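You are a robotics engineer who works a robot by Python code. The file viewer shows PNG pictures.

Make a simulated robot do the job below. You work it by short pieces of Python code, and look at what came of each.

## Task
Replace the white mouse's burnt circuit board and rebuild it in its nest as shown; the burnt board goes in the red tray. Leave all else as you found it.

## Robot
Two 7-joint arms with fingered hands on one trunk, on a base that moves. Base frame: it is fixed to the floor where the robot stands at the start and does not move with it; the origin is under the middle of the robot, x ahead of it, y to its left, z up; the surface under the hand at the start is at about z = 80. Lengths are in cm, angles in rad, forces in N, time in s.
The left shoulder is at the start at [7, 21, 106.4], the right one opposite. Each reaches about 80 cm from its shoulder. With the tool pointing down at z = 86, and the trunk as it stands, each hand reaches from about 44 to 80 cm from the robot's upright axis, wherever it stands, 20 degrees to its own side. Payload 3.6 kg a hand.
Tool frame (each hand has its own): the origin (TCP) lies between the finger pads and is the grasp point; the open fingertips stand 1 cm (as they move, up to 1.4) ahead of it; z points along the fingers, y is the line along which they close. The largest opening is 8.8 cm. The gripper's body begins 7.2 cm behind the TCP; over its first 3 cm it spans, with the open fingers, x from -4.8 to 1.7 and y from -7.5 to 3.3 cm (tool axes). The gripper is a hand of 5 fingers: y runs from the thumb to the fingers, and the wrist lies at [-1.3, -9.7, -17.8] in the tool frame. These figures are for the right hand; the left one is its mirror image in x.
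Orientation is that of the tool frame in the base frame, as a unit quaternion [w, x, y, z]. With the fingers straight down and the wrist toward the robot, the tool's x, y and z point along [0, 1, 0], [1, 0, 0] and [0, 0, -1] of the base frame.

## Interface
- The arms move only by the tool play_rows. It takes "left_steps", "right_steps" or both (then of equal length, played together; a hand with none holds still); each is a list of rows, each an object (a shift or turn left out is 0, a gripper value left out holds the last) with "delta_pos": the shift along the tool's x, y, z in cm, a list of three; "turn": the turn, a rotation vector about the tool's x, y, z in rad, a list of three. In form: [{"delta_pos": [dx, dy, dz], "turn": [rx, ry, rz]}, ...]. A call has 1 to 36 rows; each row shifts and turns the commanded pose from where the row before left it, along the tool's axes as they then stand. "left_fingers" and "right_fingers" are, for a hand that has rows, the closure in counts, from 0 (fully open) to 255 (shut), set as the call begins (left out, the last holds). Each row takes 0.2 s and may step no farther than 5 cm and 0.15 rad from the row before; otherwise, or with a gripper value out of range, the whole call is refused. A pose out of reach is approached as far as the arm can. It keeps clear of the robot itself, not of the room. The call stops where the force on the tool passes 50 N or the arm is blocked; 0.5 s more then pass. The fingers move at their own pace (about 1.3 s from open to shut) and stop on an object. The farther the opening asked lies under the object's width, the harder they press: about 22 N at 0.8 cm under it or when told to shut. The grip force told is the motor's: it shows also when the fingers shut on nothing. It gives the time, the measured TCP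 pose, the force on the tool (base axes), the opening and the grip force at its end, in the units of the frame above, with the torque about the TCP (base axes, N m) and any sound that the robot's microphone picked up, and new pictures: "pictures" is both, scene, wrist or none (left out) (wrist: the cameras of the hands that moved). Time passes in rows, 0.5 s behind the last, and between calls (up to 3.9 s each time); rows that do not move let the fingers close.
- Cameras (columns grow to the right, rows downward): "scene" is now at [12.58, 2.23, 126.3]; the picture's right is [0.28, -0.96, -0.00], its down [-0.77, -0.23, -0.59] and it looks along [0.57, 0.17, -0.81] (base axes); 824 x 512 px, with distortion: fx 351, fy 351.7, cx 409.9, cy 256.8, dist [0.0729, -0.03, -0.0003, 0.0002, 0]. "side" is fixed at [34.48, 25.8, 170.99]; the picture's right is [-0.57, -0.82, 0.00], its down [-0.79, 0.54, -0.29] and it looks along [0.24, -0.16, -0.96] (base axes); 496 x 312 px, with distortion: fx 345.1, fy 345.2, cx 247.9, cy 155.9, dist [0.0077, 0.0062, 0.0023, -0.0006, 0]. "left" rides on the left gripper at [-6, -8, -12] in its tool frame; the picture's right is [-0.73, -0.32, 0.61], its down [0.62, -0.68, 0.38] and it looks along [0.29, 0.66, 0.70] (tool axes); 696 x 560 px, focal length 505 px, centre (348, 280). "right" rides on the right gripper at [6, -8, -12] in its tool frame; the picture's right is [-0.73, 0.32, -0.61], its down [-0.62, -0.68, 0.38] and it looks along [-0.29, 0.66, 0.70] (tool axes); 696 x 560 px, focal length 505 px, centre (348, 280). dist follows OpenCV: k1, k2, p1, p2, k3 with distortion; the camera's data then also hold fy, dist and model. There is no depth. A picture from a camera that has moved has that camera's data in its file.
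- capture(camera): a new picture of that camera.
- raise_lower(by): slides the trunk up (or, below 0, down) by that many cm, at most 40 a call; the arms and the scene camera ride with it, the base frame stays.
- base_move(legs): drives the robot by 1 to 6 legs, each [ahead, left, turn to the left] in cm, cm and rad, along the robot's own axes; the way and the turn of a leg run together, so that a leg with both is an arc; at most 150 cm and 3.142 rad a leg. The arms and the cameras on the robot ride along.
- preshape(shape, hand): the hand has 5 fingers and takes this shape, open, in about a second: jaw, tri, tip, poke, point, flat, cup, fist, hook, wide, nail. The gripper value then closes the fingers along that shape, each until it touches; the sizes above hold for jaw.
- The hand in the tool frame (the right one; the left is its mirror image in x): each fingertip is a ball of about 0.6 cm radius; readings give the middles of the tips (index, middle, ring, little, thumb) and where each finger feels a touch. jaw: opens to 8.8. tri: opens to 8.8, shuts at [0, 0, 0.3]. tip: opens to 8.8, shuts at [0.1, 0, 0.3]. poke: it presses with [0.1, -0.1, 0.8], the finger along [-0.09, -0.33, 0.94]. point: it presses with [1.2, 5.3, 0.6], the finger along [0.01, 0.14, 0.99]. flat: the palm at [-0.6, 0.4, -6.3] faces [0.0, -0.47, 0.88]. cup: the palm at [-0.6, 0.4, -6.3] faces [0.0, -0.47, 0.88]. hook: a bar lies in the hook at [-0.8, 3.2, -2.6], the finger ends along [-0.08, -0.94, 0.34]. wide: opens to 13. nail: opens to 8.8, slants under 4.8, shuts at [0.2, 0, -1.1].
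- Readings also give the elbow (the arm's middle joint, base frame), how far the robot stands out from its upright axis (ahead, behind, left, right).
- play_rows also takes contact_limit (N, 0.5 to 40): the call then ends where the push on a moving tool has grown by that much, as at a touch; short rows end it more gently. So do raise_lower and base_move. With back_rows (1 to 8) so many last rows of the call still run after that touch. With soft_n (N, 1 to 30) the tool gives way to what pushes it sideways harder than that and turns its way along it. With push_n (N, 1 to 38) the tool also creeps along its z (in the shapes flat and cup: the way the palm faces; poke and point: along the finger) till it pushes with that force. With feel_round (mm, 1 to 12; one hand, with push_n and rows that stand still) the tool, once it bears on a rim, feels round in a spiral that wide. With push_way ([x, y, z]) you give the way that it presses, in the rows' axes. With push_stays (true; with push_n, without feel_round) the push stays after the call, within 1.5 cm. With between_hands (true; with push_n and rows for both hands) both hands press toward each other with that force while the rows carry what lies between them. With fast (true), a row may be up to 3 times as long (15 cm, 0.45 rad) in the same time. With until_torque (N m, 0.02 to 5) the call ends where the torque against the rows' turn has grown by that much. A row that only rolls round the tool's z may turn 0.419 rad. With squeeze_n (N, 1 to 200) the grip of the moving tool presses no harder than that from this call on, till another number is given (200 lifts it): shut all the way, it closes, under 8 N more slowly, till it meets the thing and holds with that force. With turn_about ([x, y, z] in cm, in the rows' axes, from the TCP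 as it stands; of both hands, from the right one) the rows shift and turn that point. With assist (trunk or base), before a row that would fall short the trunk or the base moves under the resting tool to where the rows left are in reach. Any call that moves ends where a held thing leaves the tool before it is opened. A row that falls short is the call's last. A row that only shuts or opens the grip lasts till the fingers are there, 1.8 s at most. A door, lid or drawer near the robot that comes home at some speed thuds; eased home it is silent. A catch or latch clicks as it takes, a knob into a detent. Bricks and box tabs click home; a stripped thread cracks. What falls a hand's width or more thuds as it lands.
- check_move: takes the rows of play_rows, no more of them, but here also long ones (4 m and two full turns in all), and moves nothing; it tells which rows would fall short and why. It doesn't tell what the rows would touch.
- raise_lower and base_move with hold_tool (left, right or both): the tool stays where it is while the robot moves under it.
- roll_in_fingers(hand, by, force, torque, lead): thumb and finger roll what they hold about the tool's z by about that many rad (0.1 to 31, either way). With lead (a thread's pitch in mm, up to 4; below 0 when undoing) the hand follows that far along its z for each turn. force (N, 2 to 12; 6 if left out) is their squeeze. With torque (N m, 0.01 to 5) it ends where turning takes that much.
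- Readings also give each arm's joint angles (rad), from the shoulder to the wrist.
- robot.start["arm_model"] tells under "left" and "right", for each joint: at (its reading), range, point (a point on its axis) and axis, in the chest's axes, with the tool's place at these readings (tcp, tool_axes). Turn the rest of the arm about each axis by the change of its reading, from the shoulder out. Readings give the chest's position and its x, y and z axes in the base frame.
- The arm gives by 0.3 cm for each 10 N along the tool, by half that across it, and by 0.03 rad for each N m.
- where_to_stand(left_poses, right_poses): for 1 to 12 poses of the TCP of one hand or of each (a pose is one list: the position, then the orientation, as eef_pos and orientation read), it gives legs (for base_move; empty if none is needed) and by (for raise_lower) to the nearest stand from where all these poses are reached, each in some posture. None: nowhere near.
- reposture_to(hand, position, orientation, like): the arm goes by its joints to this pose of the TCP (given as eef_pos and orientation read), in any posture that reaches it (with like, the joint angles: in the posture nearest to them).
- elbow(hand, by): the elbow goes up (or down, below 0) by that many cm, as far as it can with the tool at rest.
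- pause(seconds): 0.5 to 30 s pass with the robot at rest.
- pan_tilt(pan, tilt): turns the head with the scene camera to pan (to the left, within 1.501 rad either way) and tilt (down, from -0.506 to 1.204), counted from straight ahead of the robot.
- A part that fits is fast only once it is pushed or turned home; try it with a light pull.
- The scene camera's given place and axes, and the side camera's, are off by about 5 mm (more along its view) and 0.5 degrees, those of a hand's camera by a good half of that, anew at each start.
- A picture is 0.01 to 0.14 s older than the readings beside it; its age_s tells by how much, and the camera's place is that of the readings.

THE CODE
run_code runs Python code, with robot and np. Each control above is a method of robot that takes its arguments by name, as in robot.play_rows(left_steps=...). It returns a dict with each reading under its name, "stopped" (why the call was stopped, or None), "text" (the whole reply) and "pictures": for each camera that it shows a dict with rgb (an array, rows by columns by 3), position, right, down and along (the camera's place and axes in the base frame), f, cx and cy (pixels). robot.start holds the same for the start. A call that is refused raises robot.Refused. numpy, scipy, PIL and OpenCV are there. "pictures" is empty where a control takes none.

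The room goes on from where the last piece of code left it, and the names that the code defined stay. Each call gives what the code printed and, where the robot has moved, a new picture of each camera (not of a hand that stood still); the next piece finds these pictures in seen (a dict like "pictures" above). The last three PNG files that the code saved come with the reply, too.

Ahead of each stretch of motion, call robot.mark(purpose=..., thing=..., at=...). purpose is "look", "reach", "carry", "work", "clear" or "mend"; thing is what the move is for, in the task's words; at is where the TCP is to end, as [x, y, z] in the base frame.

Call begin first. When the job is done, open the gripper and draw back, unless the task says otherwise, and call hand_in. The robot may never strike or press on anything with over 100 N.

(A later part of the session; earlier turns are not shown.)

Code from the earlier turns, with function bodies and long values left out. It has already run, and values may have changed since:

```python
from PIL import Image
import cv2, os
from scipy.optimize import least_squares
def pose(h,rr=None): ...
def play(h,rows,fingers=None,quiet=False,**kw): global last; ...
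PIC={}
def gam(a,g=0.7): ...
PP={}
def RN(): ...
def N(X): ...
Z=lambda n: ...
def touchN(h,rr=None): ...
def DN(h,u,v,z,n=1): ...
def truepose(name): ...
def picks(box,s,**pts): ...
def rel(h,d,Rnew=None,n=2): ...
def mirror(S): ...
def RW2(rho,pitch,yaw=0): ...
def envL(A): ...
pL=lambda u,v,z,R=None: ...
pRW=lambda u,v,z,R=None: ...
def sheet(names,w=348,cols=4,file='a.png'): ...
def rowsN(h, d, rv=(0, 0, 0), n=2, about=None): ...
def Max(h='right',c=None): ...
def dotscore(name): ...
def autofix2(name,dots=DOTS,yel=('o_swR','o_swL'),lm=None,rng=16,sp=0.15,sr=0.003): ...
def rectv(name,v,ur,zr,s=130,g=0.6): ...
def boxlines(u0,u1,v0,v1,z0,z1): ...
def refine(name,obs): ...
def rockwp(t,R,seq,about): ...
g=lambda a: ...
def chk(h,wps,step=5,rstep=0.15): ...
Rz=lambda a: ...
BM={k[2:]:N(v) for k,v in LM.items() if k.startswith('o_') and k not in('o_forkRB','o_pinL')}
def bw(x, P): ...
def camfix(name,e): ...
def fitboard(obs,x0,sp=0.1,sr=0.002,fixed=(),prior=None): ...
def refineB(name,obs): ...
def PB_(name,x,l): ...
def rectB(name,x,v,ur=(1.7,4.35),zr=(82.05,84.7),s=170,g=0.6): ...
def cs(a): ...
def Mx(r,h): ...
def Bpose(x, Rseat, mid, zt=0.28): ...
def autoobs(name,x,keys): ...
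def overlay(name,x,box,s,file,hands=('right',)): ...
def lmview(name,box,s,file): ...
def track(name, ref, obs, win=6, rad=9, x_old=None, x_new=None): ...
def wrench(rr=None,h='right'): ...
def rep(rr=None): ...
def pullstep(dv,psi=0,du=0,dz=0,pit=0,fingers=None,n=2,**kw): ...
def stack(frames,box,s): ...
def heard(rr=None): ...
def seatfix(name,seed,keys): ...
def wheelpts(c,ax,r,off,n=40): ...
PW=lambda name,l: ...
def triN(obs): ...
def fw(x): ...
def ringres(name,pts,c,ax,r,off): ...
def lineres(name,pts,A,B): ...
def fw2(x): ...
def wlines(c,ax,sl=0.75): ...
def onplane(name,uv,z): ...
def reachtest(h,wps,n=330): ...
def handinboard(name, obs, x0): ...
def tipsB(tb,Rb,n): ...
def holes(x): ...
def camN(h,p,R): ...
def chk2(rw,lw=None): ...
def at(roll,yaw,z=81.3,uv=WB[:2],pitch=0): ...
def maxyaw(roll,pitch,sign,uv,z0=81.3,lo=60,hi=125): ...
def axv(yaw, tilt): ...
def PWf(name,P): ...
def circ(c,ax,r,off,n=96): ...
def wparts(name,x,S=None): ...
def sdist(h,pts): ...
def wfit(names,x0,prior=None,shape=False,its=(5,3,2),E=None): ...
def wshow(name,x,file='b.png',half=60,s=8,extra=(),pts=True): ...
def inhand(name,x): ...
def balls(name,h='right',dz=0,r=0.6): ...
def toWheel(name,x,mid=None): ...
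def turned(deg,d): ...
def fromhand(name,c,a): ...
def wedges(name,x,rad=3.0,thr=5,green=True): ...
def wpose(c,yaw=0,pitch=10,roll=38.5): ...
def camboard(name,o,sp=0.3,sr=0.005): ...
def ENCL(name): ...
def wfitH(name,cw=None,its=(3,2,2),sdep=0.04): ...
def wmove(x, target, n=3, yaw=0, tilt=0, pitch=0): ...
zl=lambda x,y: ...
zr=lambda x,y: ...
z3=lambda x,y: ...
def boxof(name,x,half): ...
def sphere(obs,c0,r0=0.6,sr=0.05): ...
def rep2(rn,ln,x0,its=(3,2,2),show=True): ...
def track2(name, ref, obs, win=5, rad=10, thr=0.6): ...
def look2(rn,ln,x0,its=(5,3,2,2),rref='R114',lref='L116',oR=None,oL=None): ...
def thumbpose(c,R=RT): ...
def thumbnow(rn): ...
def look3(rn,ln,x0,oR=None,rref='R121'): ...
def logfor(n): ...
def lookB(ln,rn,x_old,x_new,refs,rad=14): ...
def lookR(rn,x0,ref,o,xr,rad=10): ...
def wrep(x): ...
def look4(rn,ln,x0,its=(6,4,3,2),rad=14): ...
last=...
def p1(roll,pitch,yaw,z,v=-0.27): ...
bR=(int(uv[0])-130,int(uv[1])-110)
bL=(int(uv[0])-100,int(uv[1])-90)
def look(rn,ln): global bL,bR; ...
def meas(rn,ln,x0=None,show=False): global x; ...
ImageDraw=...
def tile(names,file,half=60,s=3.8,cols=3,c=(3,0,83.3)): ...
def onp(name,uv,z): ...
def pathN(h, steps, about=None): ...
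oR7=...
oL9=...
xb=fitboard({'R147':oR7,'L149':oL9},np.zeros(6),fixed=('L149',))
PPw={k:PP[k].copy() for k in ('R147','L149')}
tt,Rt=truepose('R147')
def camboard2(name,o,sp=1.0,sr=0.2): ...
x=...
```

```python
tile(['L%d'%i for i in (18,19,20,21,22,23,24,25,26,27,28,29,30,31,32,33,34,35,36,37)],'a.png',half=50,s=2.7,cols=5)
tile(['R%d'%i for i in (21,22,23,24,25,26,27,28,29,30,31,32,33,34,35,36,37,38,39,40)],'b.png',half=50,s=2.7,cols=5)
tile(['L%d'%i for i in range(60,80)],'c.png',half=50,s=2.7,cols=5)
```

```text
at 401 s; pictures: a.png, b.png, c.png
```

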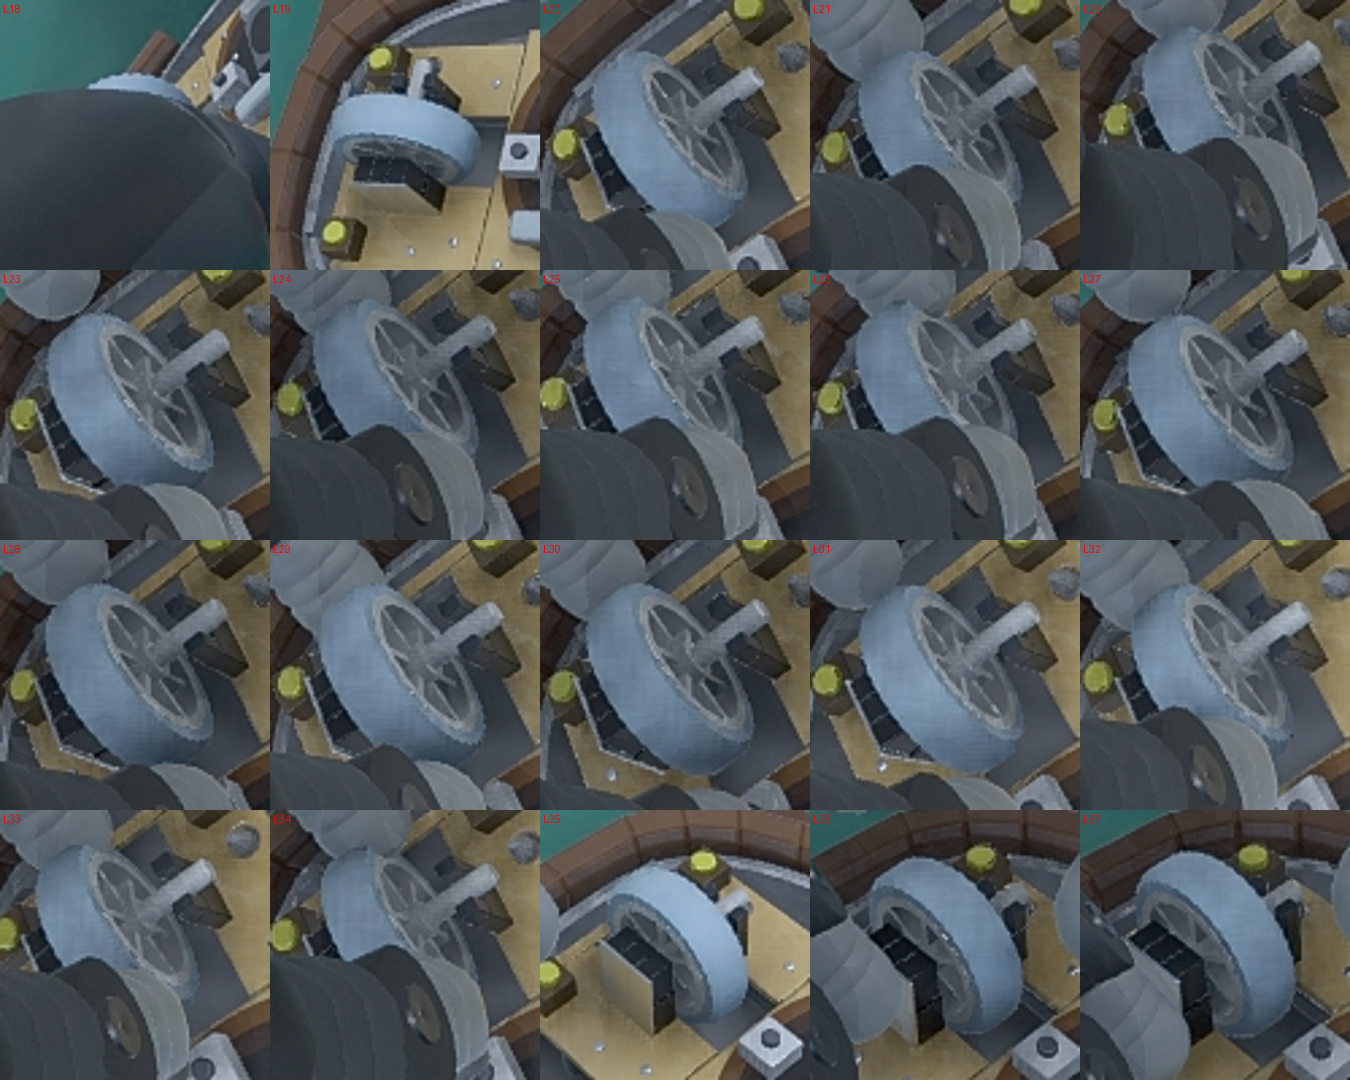

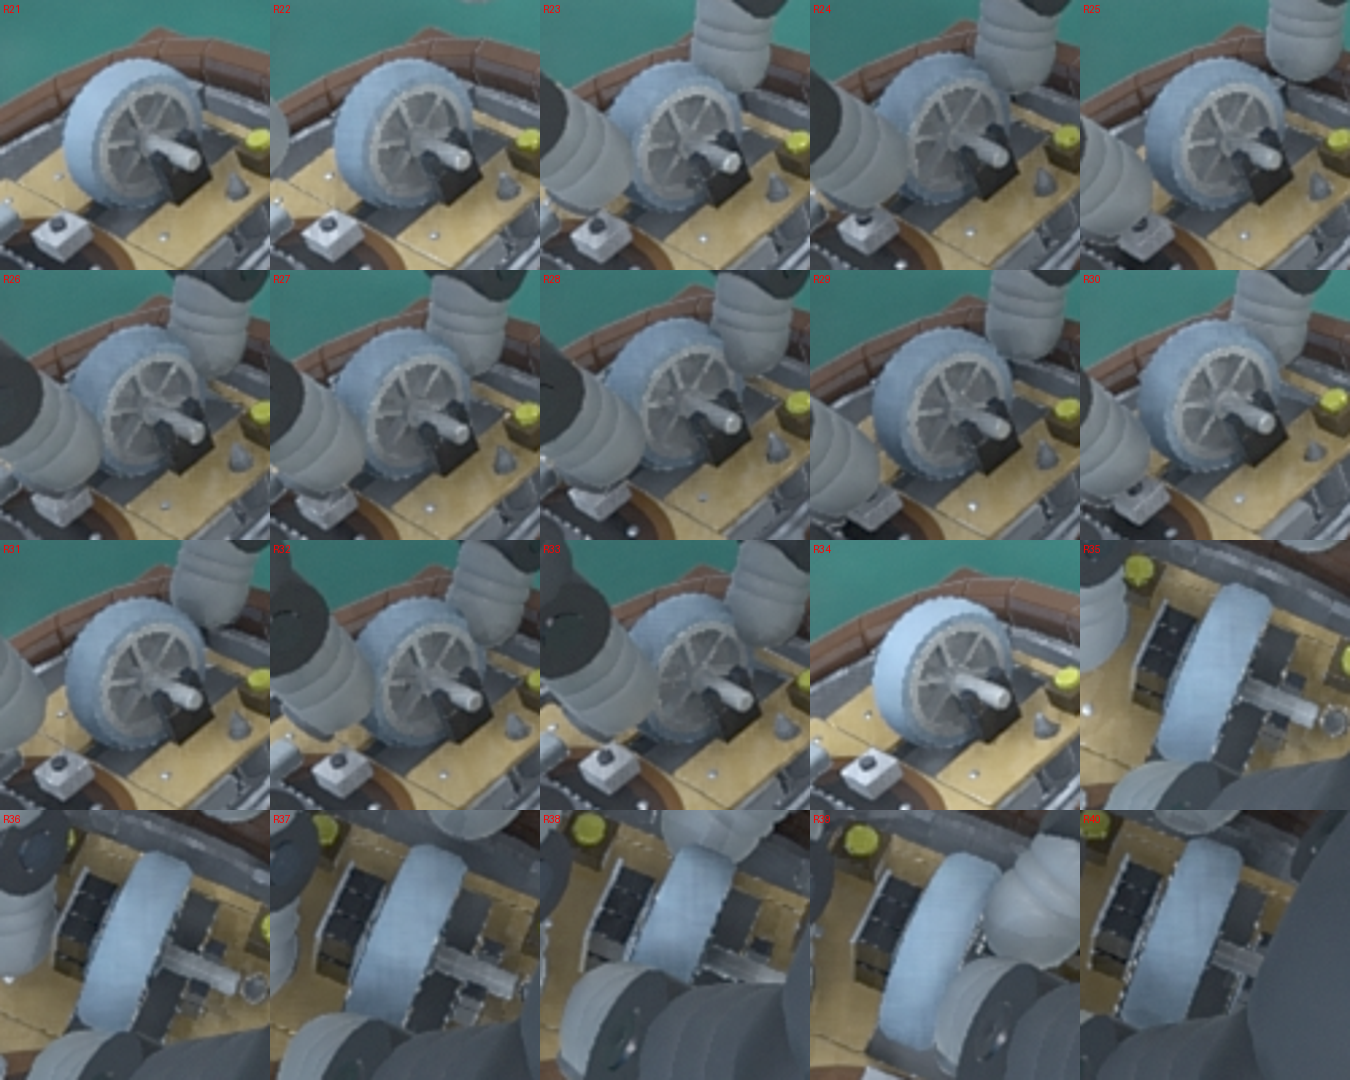

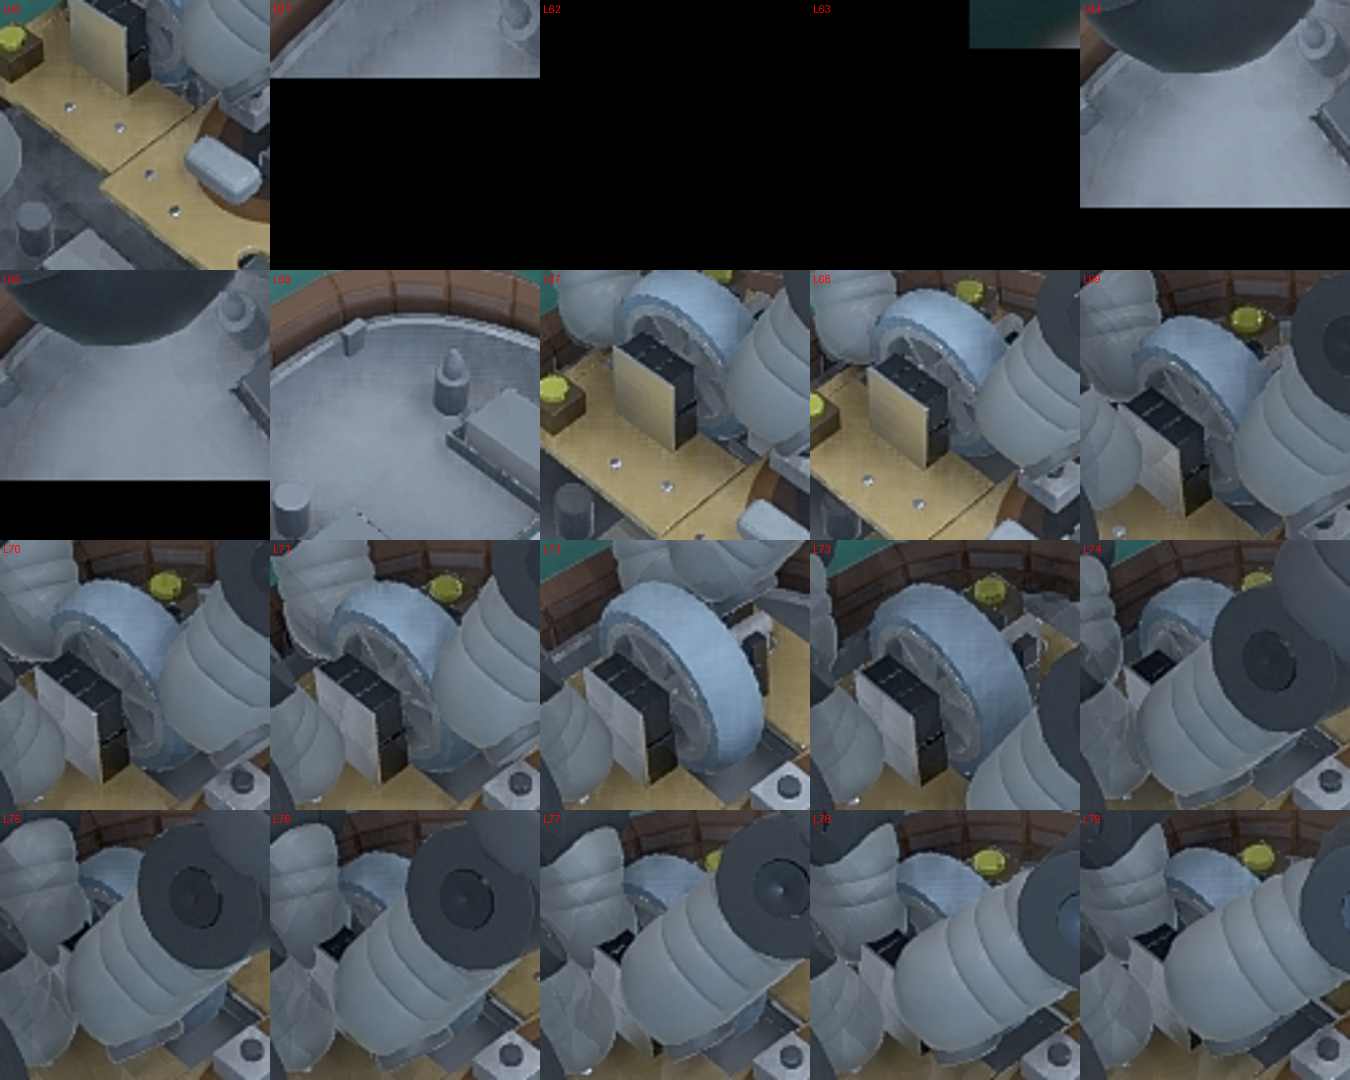

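```python
def unroll(name,x,side=-1,off=0.25,s=260):
    ax=axv(x[3],x[4]);e1=np.cross(ax,[0,0,1.]);e1/=np.linalg.norm(e1);e2=np.cross(e1,ax)   # e1 = forward, e2 = up
    g=np.linspace(-1.2,1.2,s);A,B=np.meshgrid(g,-g)
    P=x[:3]+side*off*ax+A.reshape(-1,1)*e1+B.reshape(-1,1)*e2
    uv=PWf(name,P).astype(np.float32)
    im=cv2.remap(gam(PIC[name]['rgb'],0.7),uv[:,0].reshape(s,s),uv[:,1].reshape(s,s),cv2.INTER_CUBIC)
    im=Image.fromarray(im);d=ImageDraw.Draw(im);d.text((3,3),name,fill=(255,0,0))
    for a in range(0,360,30):
        c,sn=np.cos(np.radians(a)),np.sin(np.radians(a));d.line([(s/2+c*s*.36,s/2-sn*s*.36),(s/2+c*s*.42,s/2-sn*s*.42)],fill=(255,0,0) if a%90==0 else (0,255,0))
    return im
ims=[];XS={}
for names,x0 in ((['R22','L20'],[3.03,0.06,83.33,0,0]),(['R34','L35'],[3.03,0.06,83.33,0,0]),(['R120','L122'],[3.03,-0.05,83.33,0,0]),(['R123','L125'],[3.03,-0.1,83.33,0,0]),(['R124','L126'],[3.03,0,83.36,0,-3]),(['R125','L127'],[3.03,-0.02,83.38,0,-4]),(['R138','L140'],[3.03,-0.06,83.33,0,0]),(['R146','L148'],[3.03,-0.06,83.33,0,0])):
    try:
        xx=wfit(names,x0,its=(4,3,2));XS[names[0]]=xx;ims.append(unroll(names[0],xx,s=330))
    except Exception as e: print(names,e)
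M=Image.new('RGB',(330*4,330*2))
for i,im in enumerate(ims): M.paste(im,((i%4)*330,(i//4)*330))
M.save('a.png')
```

```text
wheel [ 3.03  0.08 83.33 -0.31  0.02] sd [0.01 0.01 0.01 0.27 0.23] rms px 0.49 {'R22': {'t': 63, 'l': 3, 's': 0}, 'L20': {'t': 67, 'l': 33, 's': 0}}
wheel [ 3.05  0.03 83.36  1.55 -2.83] sd [0.   0.01 0.   0.42 0.37] rms px 0.65 {'R34': {'t': 71, 'l': 0, 's': 0}, 'L35': {'t': 52, 'l': 23, 's': 0}}
wheel [ 2.99 -0.04 83.4  -0.88 -4.47] sd [0.01 0.   0.01 0.26 0.2 ] rms px 0.39 {'R120': {'t': 38, 'l': 46, 's': 0}, 'L122': {'t': 47, 'l': 5, 's': 2}}
wheel [ 3.01 -0.11 83.34 -0.65 -0.98] sd [0.   0.   0.   0.15 0.15] rms px 0.57 {'R123': {'t': 83, 'l': 27, 's': 0}, 'L125': {'t': 82, 'l': 40, 's': 4}}
wheel [ 3.   -0.03 83.4  -1.1  -3.89] sd [0.   0.   0.   0.15 0.14] rms px 0.48 {'R124': {'t': 88, 'l': 15, 's': 0}, 'L126': {'t': 83, 'l': 30, 's': 4}}
wheel [ 2.99 -0.01 83.43 -1.08 -4.27] sd [0.   0.   0.   0.16 0.13] rms px 0.57 {'R125': {'t': 92, 'l': 14, 's': 0}, 'L127': {'t': 87, 'l': 37, 's': 5}}
wheel [ 3.04 -0.06 83.34  1.6   0.45] sd [0.   0.   0.   0.2  0.26] rms px 0.39 {'R138': {'t': 73, 'l': 27, 's': 0}, 'L140': {'t': 51, 'l': 17, 's': 0}}
wheel [ 3.04 -0.06 83.34  1.51  0.32] sd [0.   0.   0.   0.23 0.26] rms px 0.36 {'R146': {'t': 68, 'l': 16, 's': 0}, 'L148': {'t': 52, 'l': 17, 's': 0}}
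at 401 s; pictures: a.png
```

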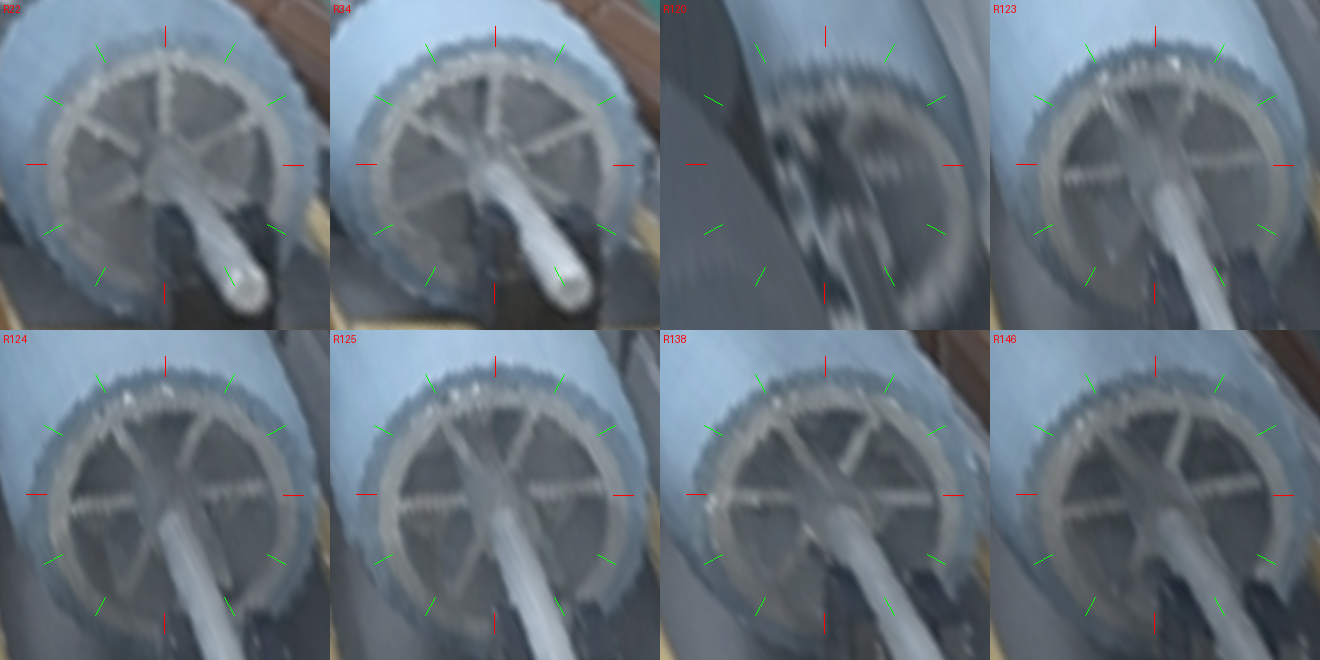

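```python
robot.mark(purpose='mend',thing='circuit board',at=[float(a) for a in pose('right')[0]])
play('right',Z(4),255,squeeze_n=5,quiet=True); rep();print(last['right_fingertips'],touchN('right'))
look('R148','L150')
```

```text
F [0.  5.3 7. ] Mmid [-11.7  -0.5  -0.6] gap 1.48 grip 5.4 I [ 3.01  1.29 83.71] T [ 3.32 -0.37 84.01] | touch [(0, [0.06, -0.29, 0.08]), (4, [-0.05, -0.22, -0.28])] | L [-0.1 -0.1 -0. ] [] None
[[0.14, 1.16, 0.33], [-0.67, -0.23, -4.87], [-2.11, -0.29, -5.59], [-3.11, -0.55, -5.88], [-0.18, -0.5, 0.05]] [(0, [3.08, 1.0, 83.8], [0.06, -0.29, 0.08]), (4, [3.27, -0.59, 83.73], [-0.05, -0.22, -0.28])]
(187, 266) (422, 222)
at 402 s; pictures: scene, side, a.png, b.png
```

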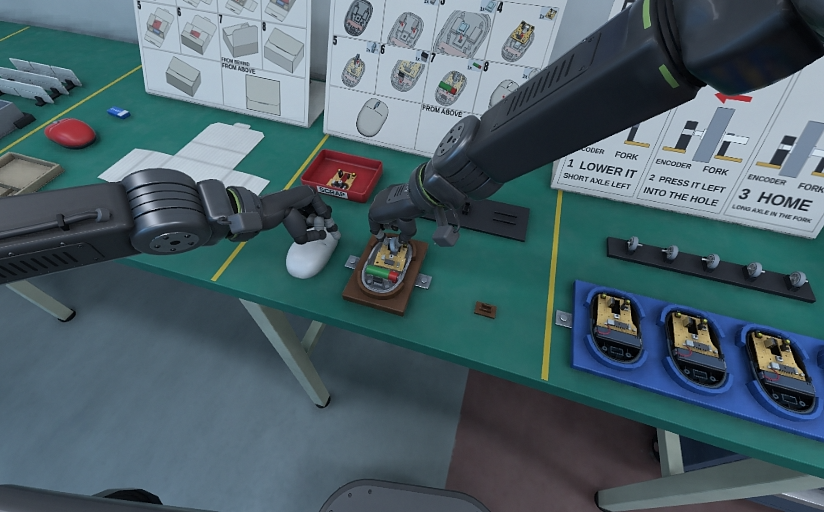

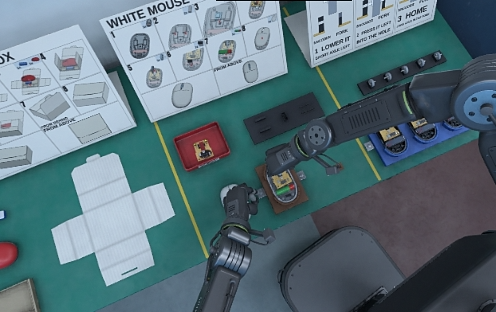

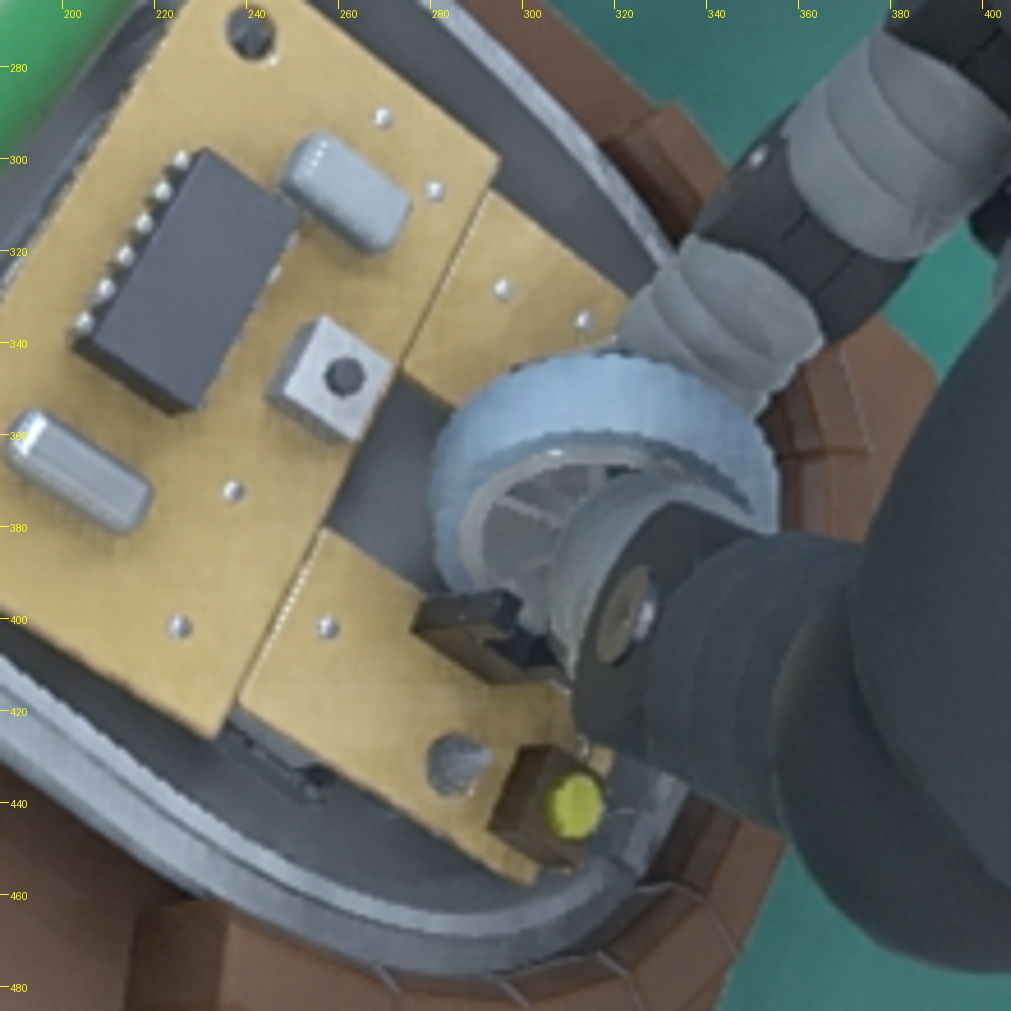

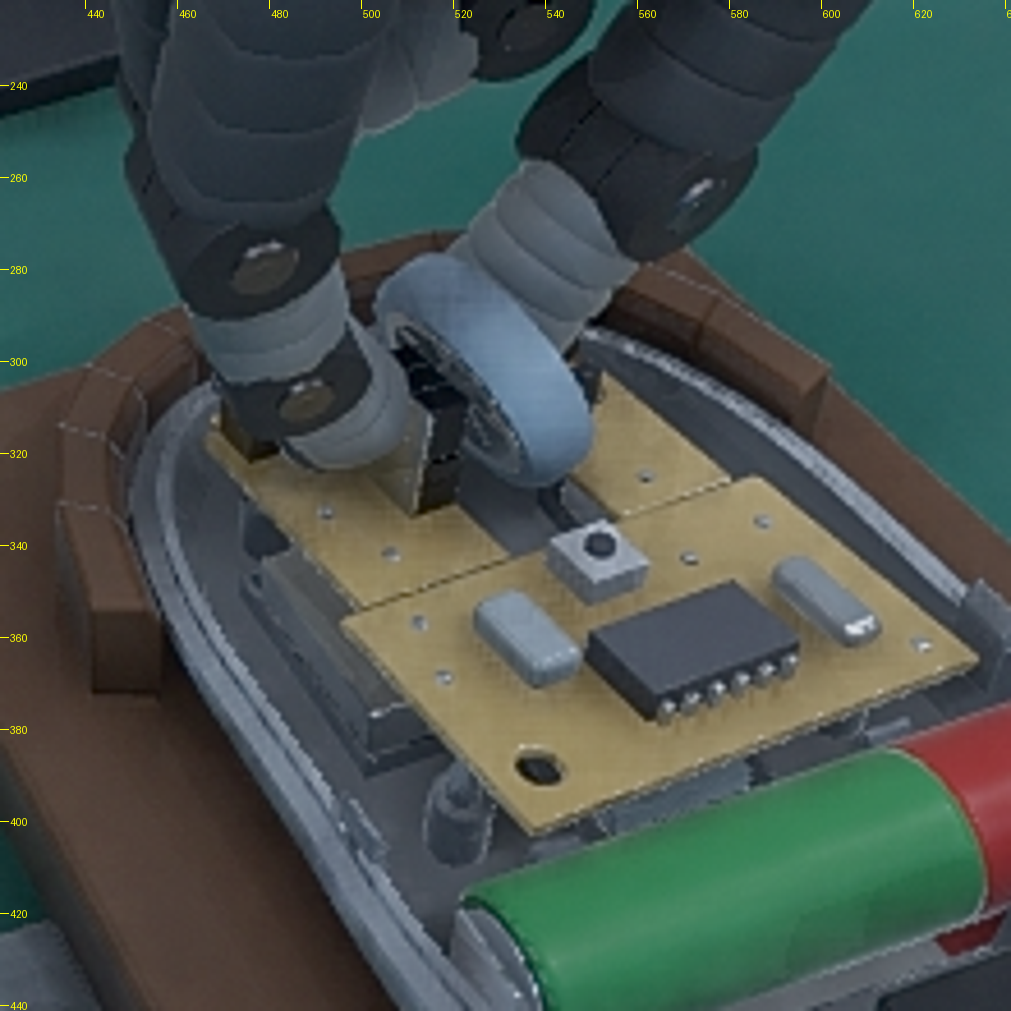

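```python
rows=pathN('right',[((0.03,0.2,0.08),(0,0,-6),5)],about=(3.4,-1.5,83.0))
play('right',rows+Z(1),contact_limit=10,quiet=True); rep()
look('R149','L151')
def boardnow(ln,refl='L149',o=None,rn=None):
    # left camera has not moved: keep its pose, track the board's marks
    o=o or oL9
    g=lambda n:(lambda a:(a[...,2]-a[...,0])/(a.sum(2)+30)*300)(PIC[n]['rgb'].astype(np.float32))
    g0,g1=g(refl),g(ln);out={}
    for k,uv in o.items():
        T=cv2.getRectSubPix(g0,(11,11),(float(uv[0]),float(uv[1])));S=cv2.getRectSubPix(g1,(41,41),(float(uv[0]),float(uv[1])))
        m=cv2.matchTemplate(cv2.resize(S,None,fx=4,fy=4,interpolation=cv2.INTER_CUBIC),cv2.resize(T,None,fx=4,fy=4,interpolation=cv2.INTER_CUBIC),cv2.TM_CCOEFF_NORMED)
        iy,ix=np.unravel_index(np.argmax(m),m.shape)
        if m[iy,ix]>0.6: out[k]=np.array(uv)+np.array([ix,iy])/4-15
    return out
o=boardnow('L151');print({k:(v-np.array(oL9[k])).round(1).tolist() for k,v in o.items()})
```

```text
F [0.5 3.2 7. ] Mmid [-8.1  1.3  2.9] gap 1.53 grip 5.0 I [ 3.39  1.36 83.83] T [ 3.39 -0.47 84.12] | touch [(0, [-0.03, -0.36, -0.16]), (4, [-0.12, -0.04, -0.36])] | L [-0.2  0.3  0.2] [] None
(174, 267) (422, 222)
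{'l0': [-3.5, 0.5], 'l1': [-4.0, 0.0], 'l2': [-5.2, 0.0], 'l3': [-6.2, -0.8], 'dpi': [-4.0, 0.0], 's1': [-2.5, -0.2], 's2': [-3.8, -0.2], 's4': [-3.0, 0.0], 's3': [-4.0, -0.2], 'stL': [-4.5, -0.5], 'stR': [-2.2, 0.2], 'RR': [-3.8, 0.0], 'RL': [-6.8, -0.8], 'hL': [-7.2, -1.0]}
at 404 s; pictures: scene, right, side, a.png, b.png
```

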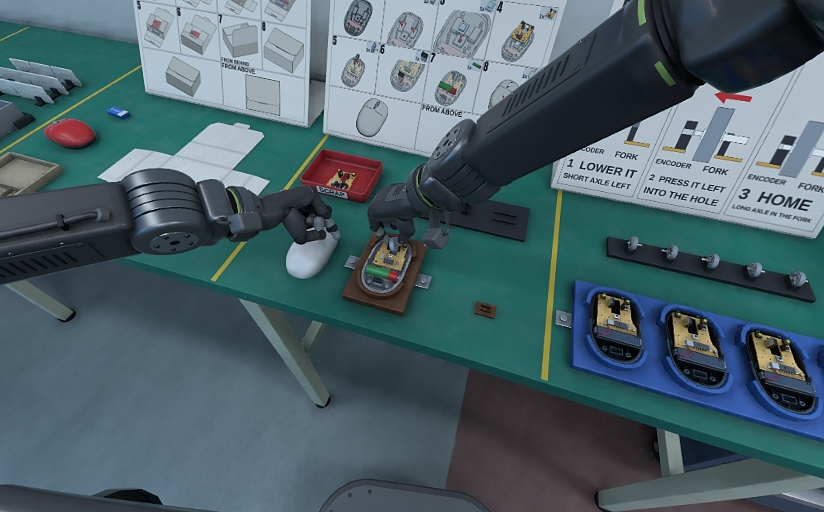

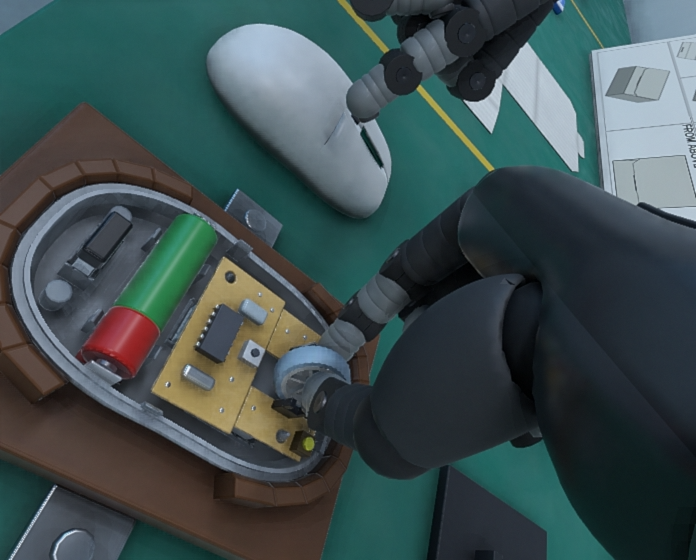

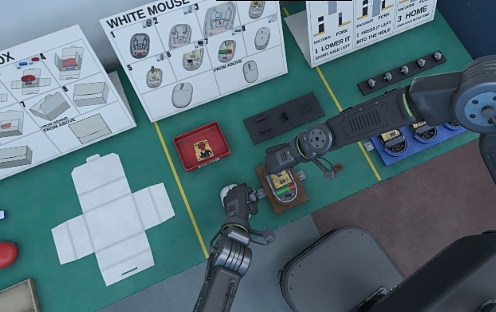

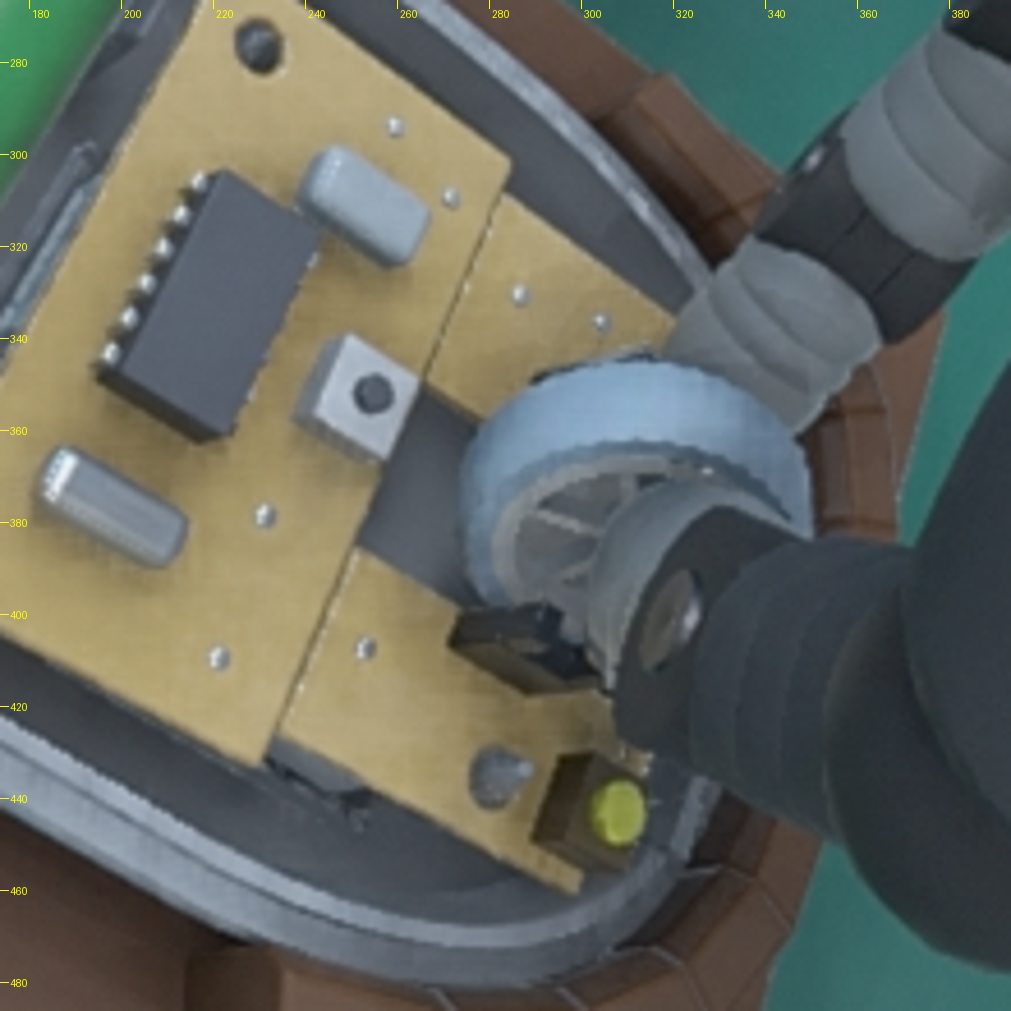

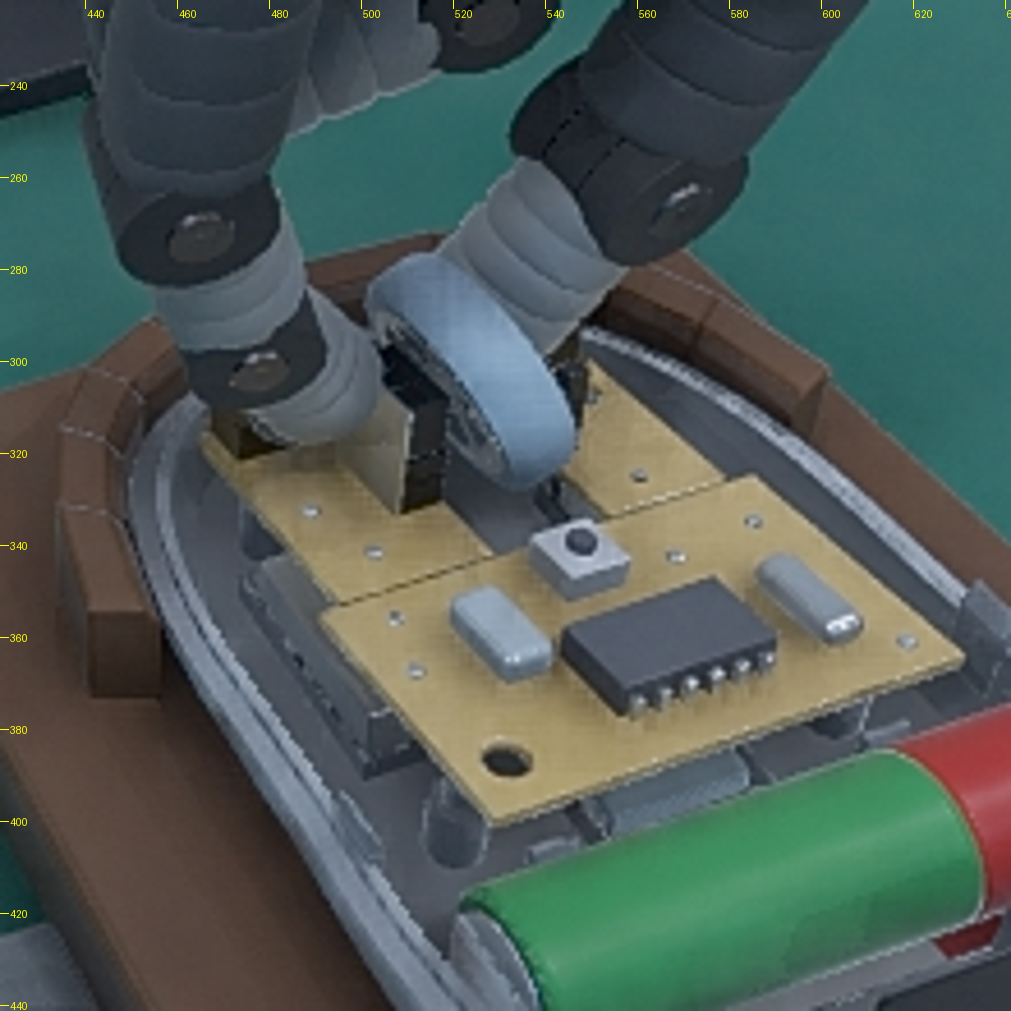

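```python
PP['L151']=PPw['L149'].copy();PP['R149']=PPw['R147'].copy()
oR9=picks(bR,4.6,l0=(601,322),l1=(520,294),l2=(450,197),l3=(395,126),dpi=(373,394),s1=(365,649),s2=(264,515),s4=(219,657),stL=(512,161),stR=(260,767),swR=(618,813),hL=(259,46))
xb=fitboard({'R149':oR9,'L151':o},xb,fixed=('L151',));holes(xb)
tt,Rt=truepose('R149');print('TCP world',N(tt).round(2))
print('rear pin tip in L', (PWf('L151',[(-0.28,1.81,82.93)])[0]-np.array(bL)+.5)*4.6)
```

```text
R149 [ 0.02  0.01 -0.07] {'l0': [-0.3, -0.0], 'l1': [0.2, -0.1], 'l2': [0.1, 0.1], 'l3': [-0.3, -0.3], 'dpi': [0.4, -0.1], 's1': [-0.0, -0.3], 's2': [0.6, 0.0], 's4': [-0.0, 0.3], 'stL': [-0.7, 0.6], 'stR': [-0.4, 0.0], 'swR': [0.6, 0.1], 'hL': [-0.1, -0.0]}
L151 [0.16 0.11 0.01] {'l0': [0.8, -0.2], 'l1': [-0.0, -0.0], 'l2': [0.3, -0.5], 'l3': [0.8, 0.3], 'dpi': [-1.1, 0.3], 's1': [-0.1, 0.8], 's2': [-0.1, -0.1], 's4': [0.2, 0.1], 's3': [0.2, 0.2], 'stL': [-0.9, -0.2], 'stR': [-0.7, 0.1], 'RR': [0.4, -0.1], 'RL': [-0.6, -1.3], 'hL': [0.0, 0.2]}
shift [-0.11 -0.16  0.23] rot deg [3.5 3.6 2.2] sd [0.03 0.03 0.05] [0.3 0.3 0.2]
hL [-0.17 -0.25  0.47]
hR [-0.06 -0.09  0.03]
TCP world [ 3.45  0.2  84.11]
rear pin tip in L [464.47 762.36]
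at 404 s; pictures: none, as the robot has not moved
```

```python
rows=pathN('right',[((-0.08,0.18,0.0),(-2,0,-6),5)],about=(3.4,-1.2,83.6))
play('right',rows+Z(1),contact_limit=10,quiet=True); rep()
look('R150','L152')
PP['L152']=PPw['L149'].copy();o2=boardnow('L152','L151',o)
xb=fitboard({'L152':o2},xb,fixed=('L152',),prior=lambda x:[(N(bw(x,BM['hR']))[2]-82.59)/0.03]);holes(xb)
```

```text
F [1.3 2.4 6.6] Mmid [-7.5  0.5  2. ] gap 1.62 grip 5.3 I [ 3.37  1.48 83.66] T [ 3.42 -0.27 83.92] | touch [(0, [0.06, -0.46, -0.12]), (4, [-0.16, -0.17, -0.23])] | L [0.  0.8 0.2] [] None
(181, 274) (422, 222)
L152 [0.16 0.11 0.01] {'l0': [-12.9, -9.2], 'l1': [0.2, -0.2], 'l2': [0.5, -0.2], 'l3': [0.8, 0.4], 'dpi': [-1.1, 0.2], 's1': [0.2, 0.3], 's2': [0.1, -0.1], 's4': [0.2, -0.1], 's3': [0.0, 0.2], 'stL': [-0.6, 0.2], 'stR': [-0.6, -0.1], 'RR': [0.5, -0.2], 'RL': [0.0, -0.6], 'hL': [-0.4, 0.8]}
shift [-0.07 -0.2   0.18] rot deg [2.1 3.9 2.2] sd [0.03 0.03 0.04] [0.3 0.5 0.2]
hL [-0.13 -0.29  0.39]
hR [-0.02 -0.14  0.01]
at 405 s; pictures: scene, right, side, a.png, b.png
```

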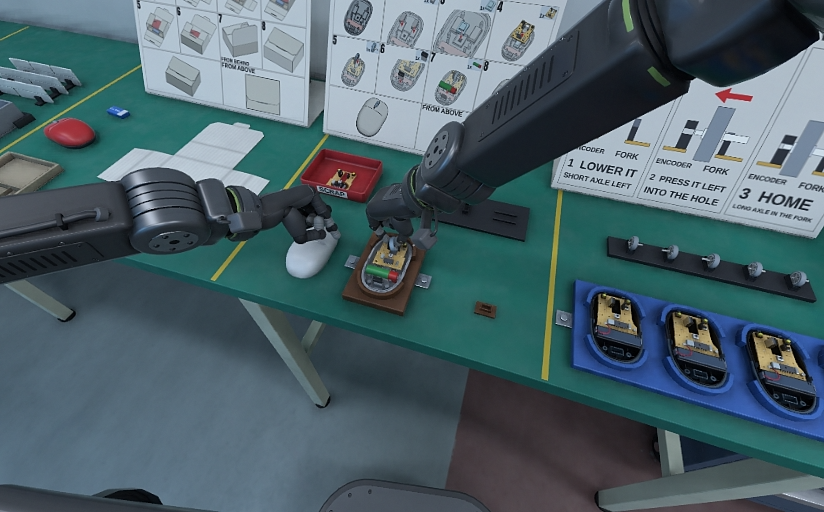

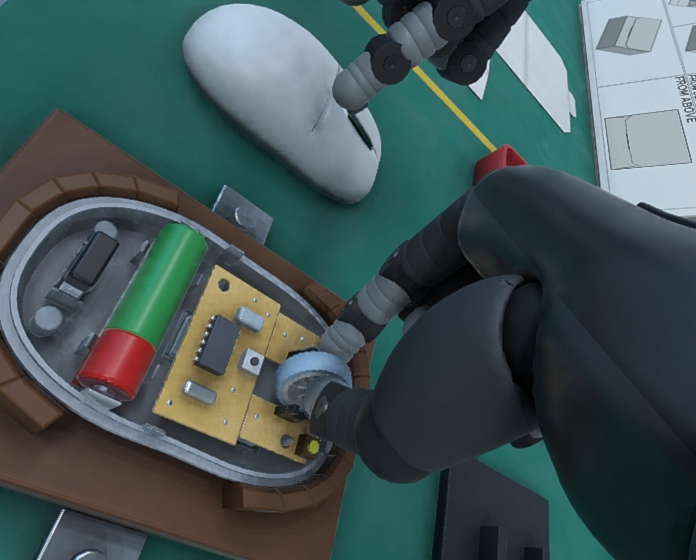

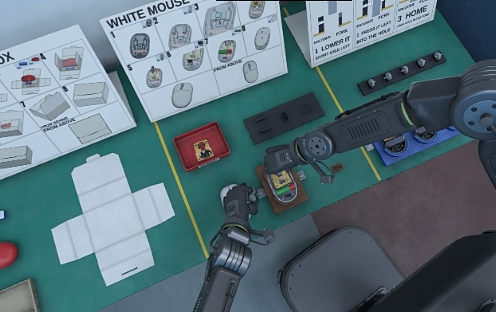

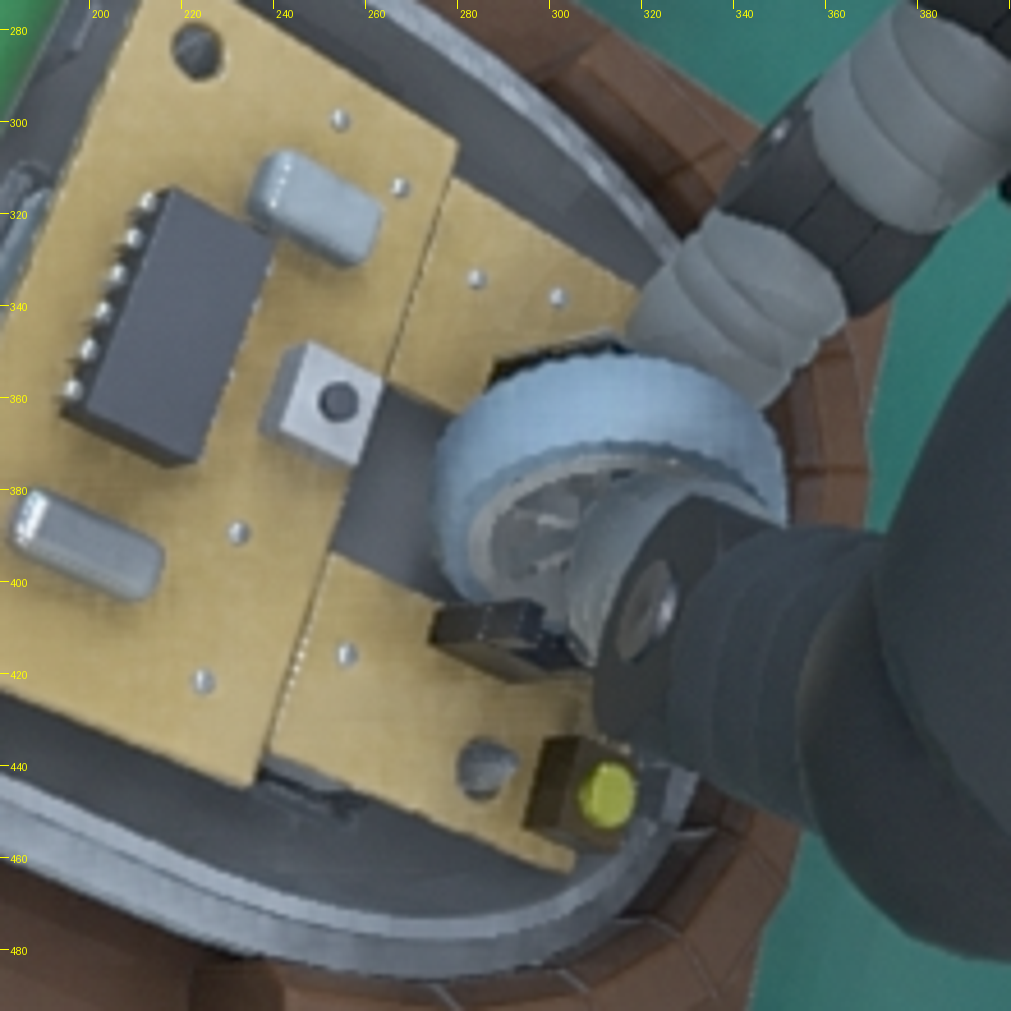

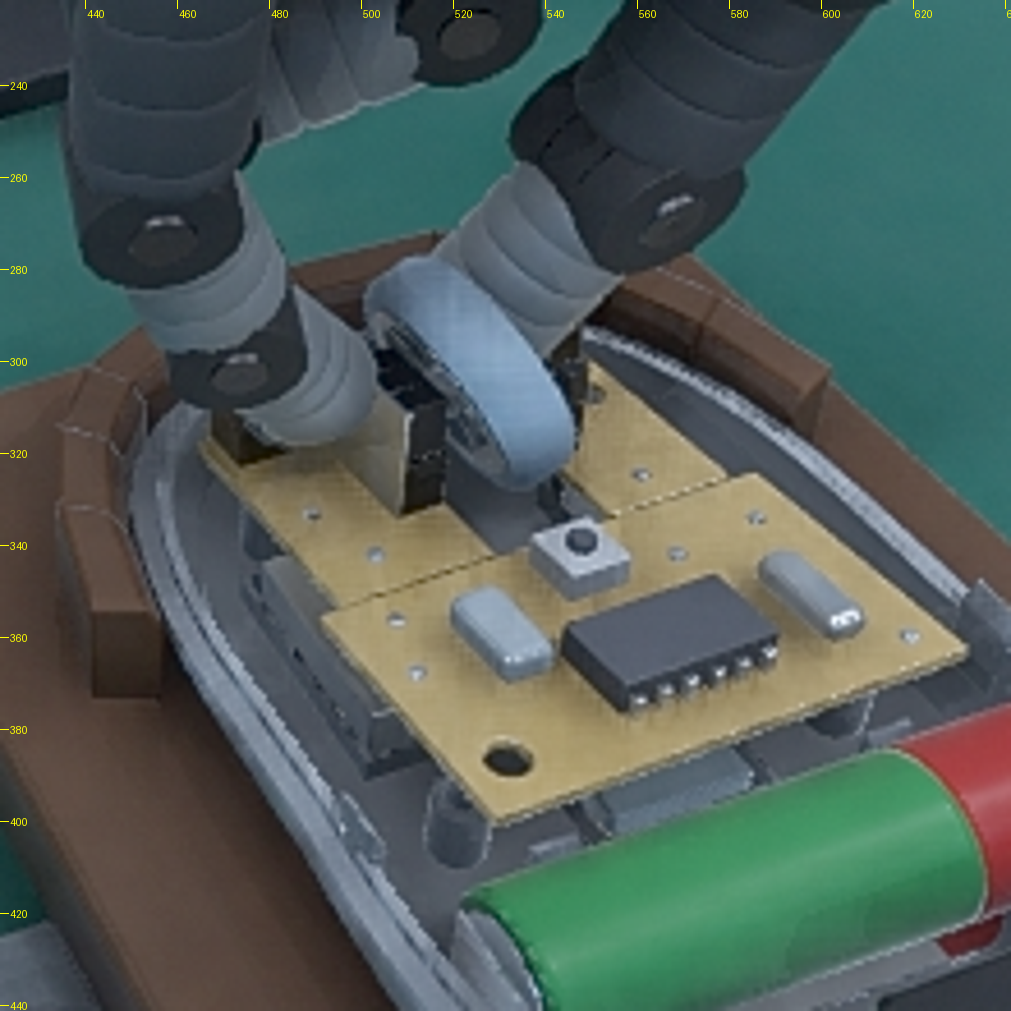

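```python
robot.mark(purpose='clear',thing='wheel',at=[float(a) for a in pose('right')[0]+[0,0,0.6]])
play('right',DN('right',0.0,-0.05,0.6,2)+Z(2),176,quiet=True); rep()
look('R151','L153')
```

```text
F [ 0.6  2.  -0.8] Mmid [ 9.5 -6.4 -1.1] gap 2.67 grip 0.1 I [ 3.52  1.96 84.15] T [ 3.34 -0.62 84.56] | touch [(0, [0.27, -0.09, -0.58]), (4, [-0.29, -0.42, -0.74])] | L [0.1 0.2 0. ] [] None
(169, 271) (423, 222)
at 406 s; pictures: scene, right, side, a.png, b.png
```

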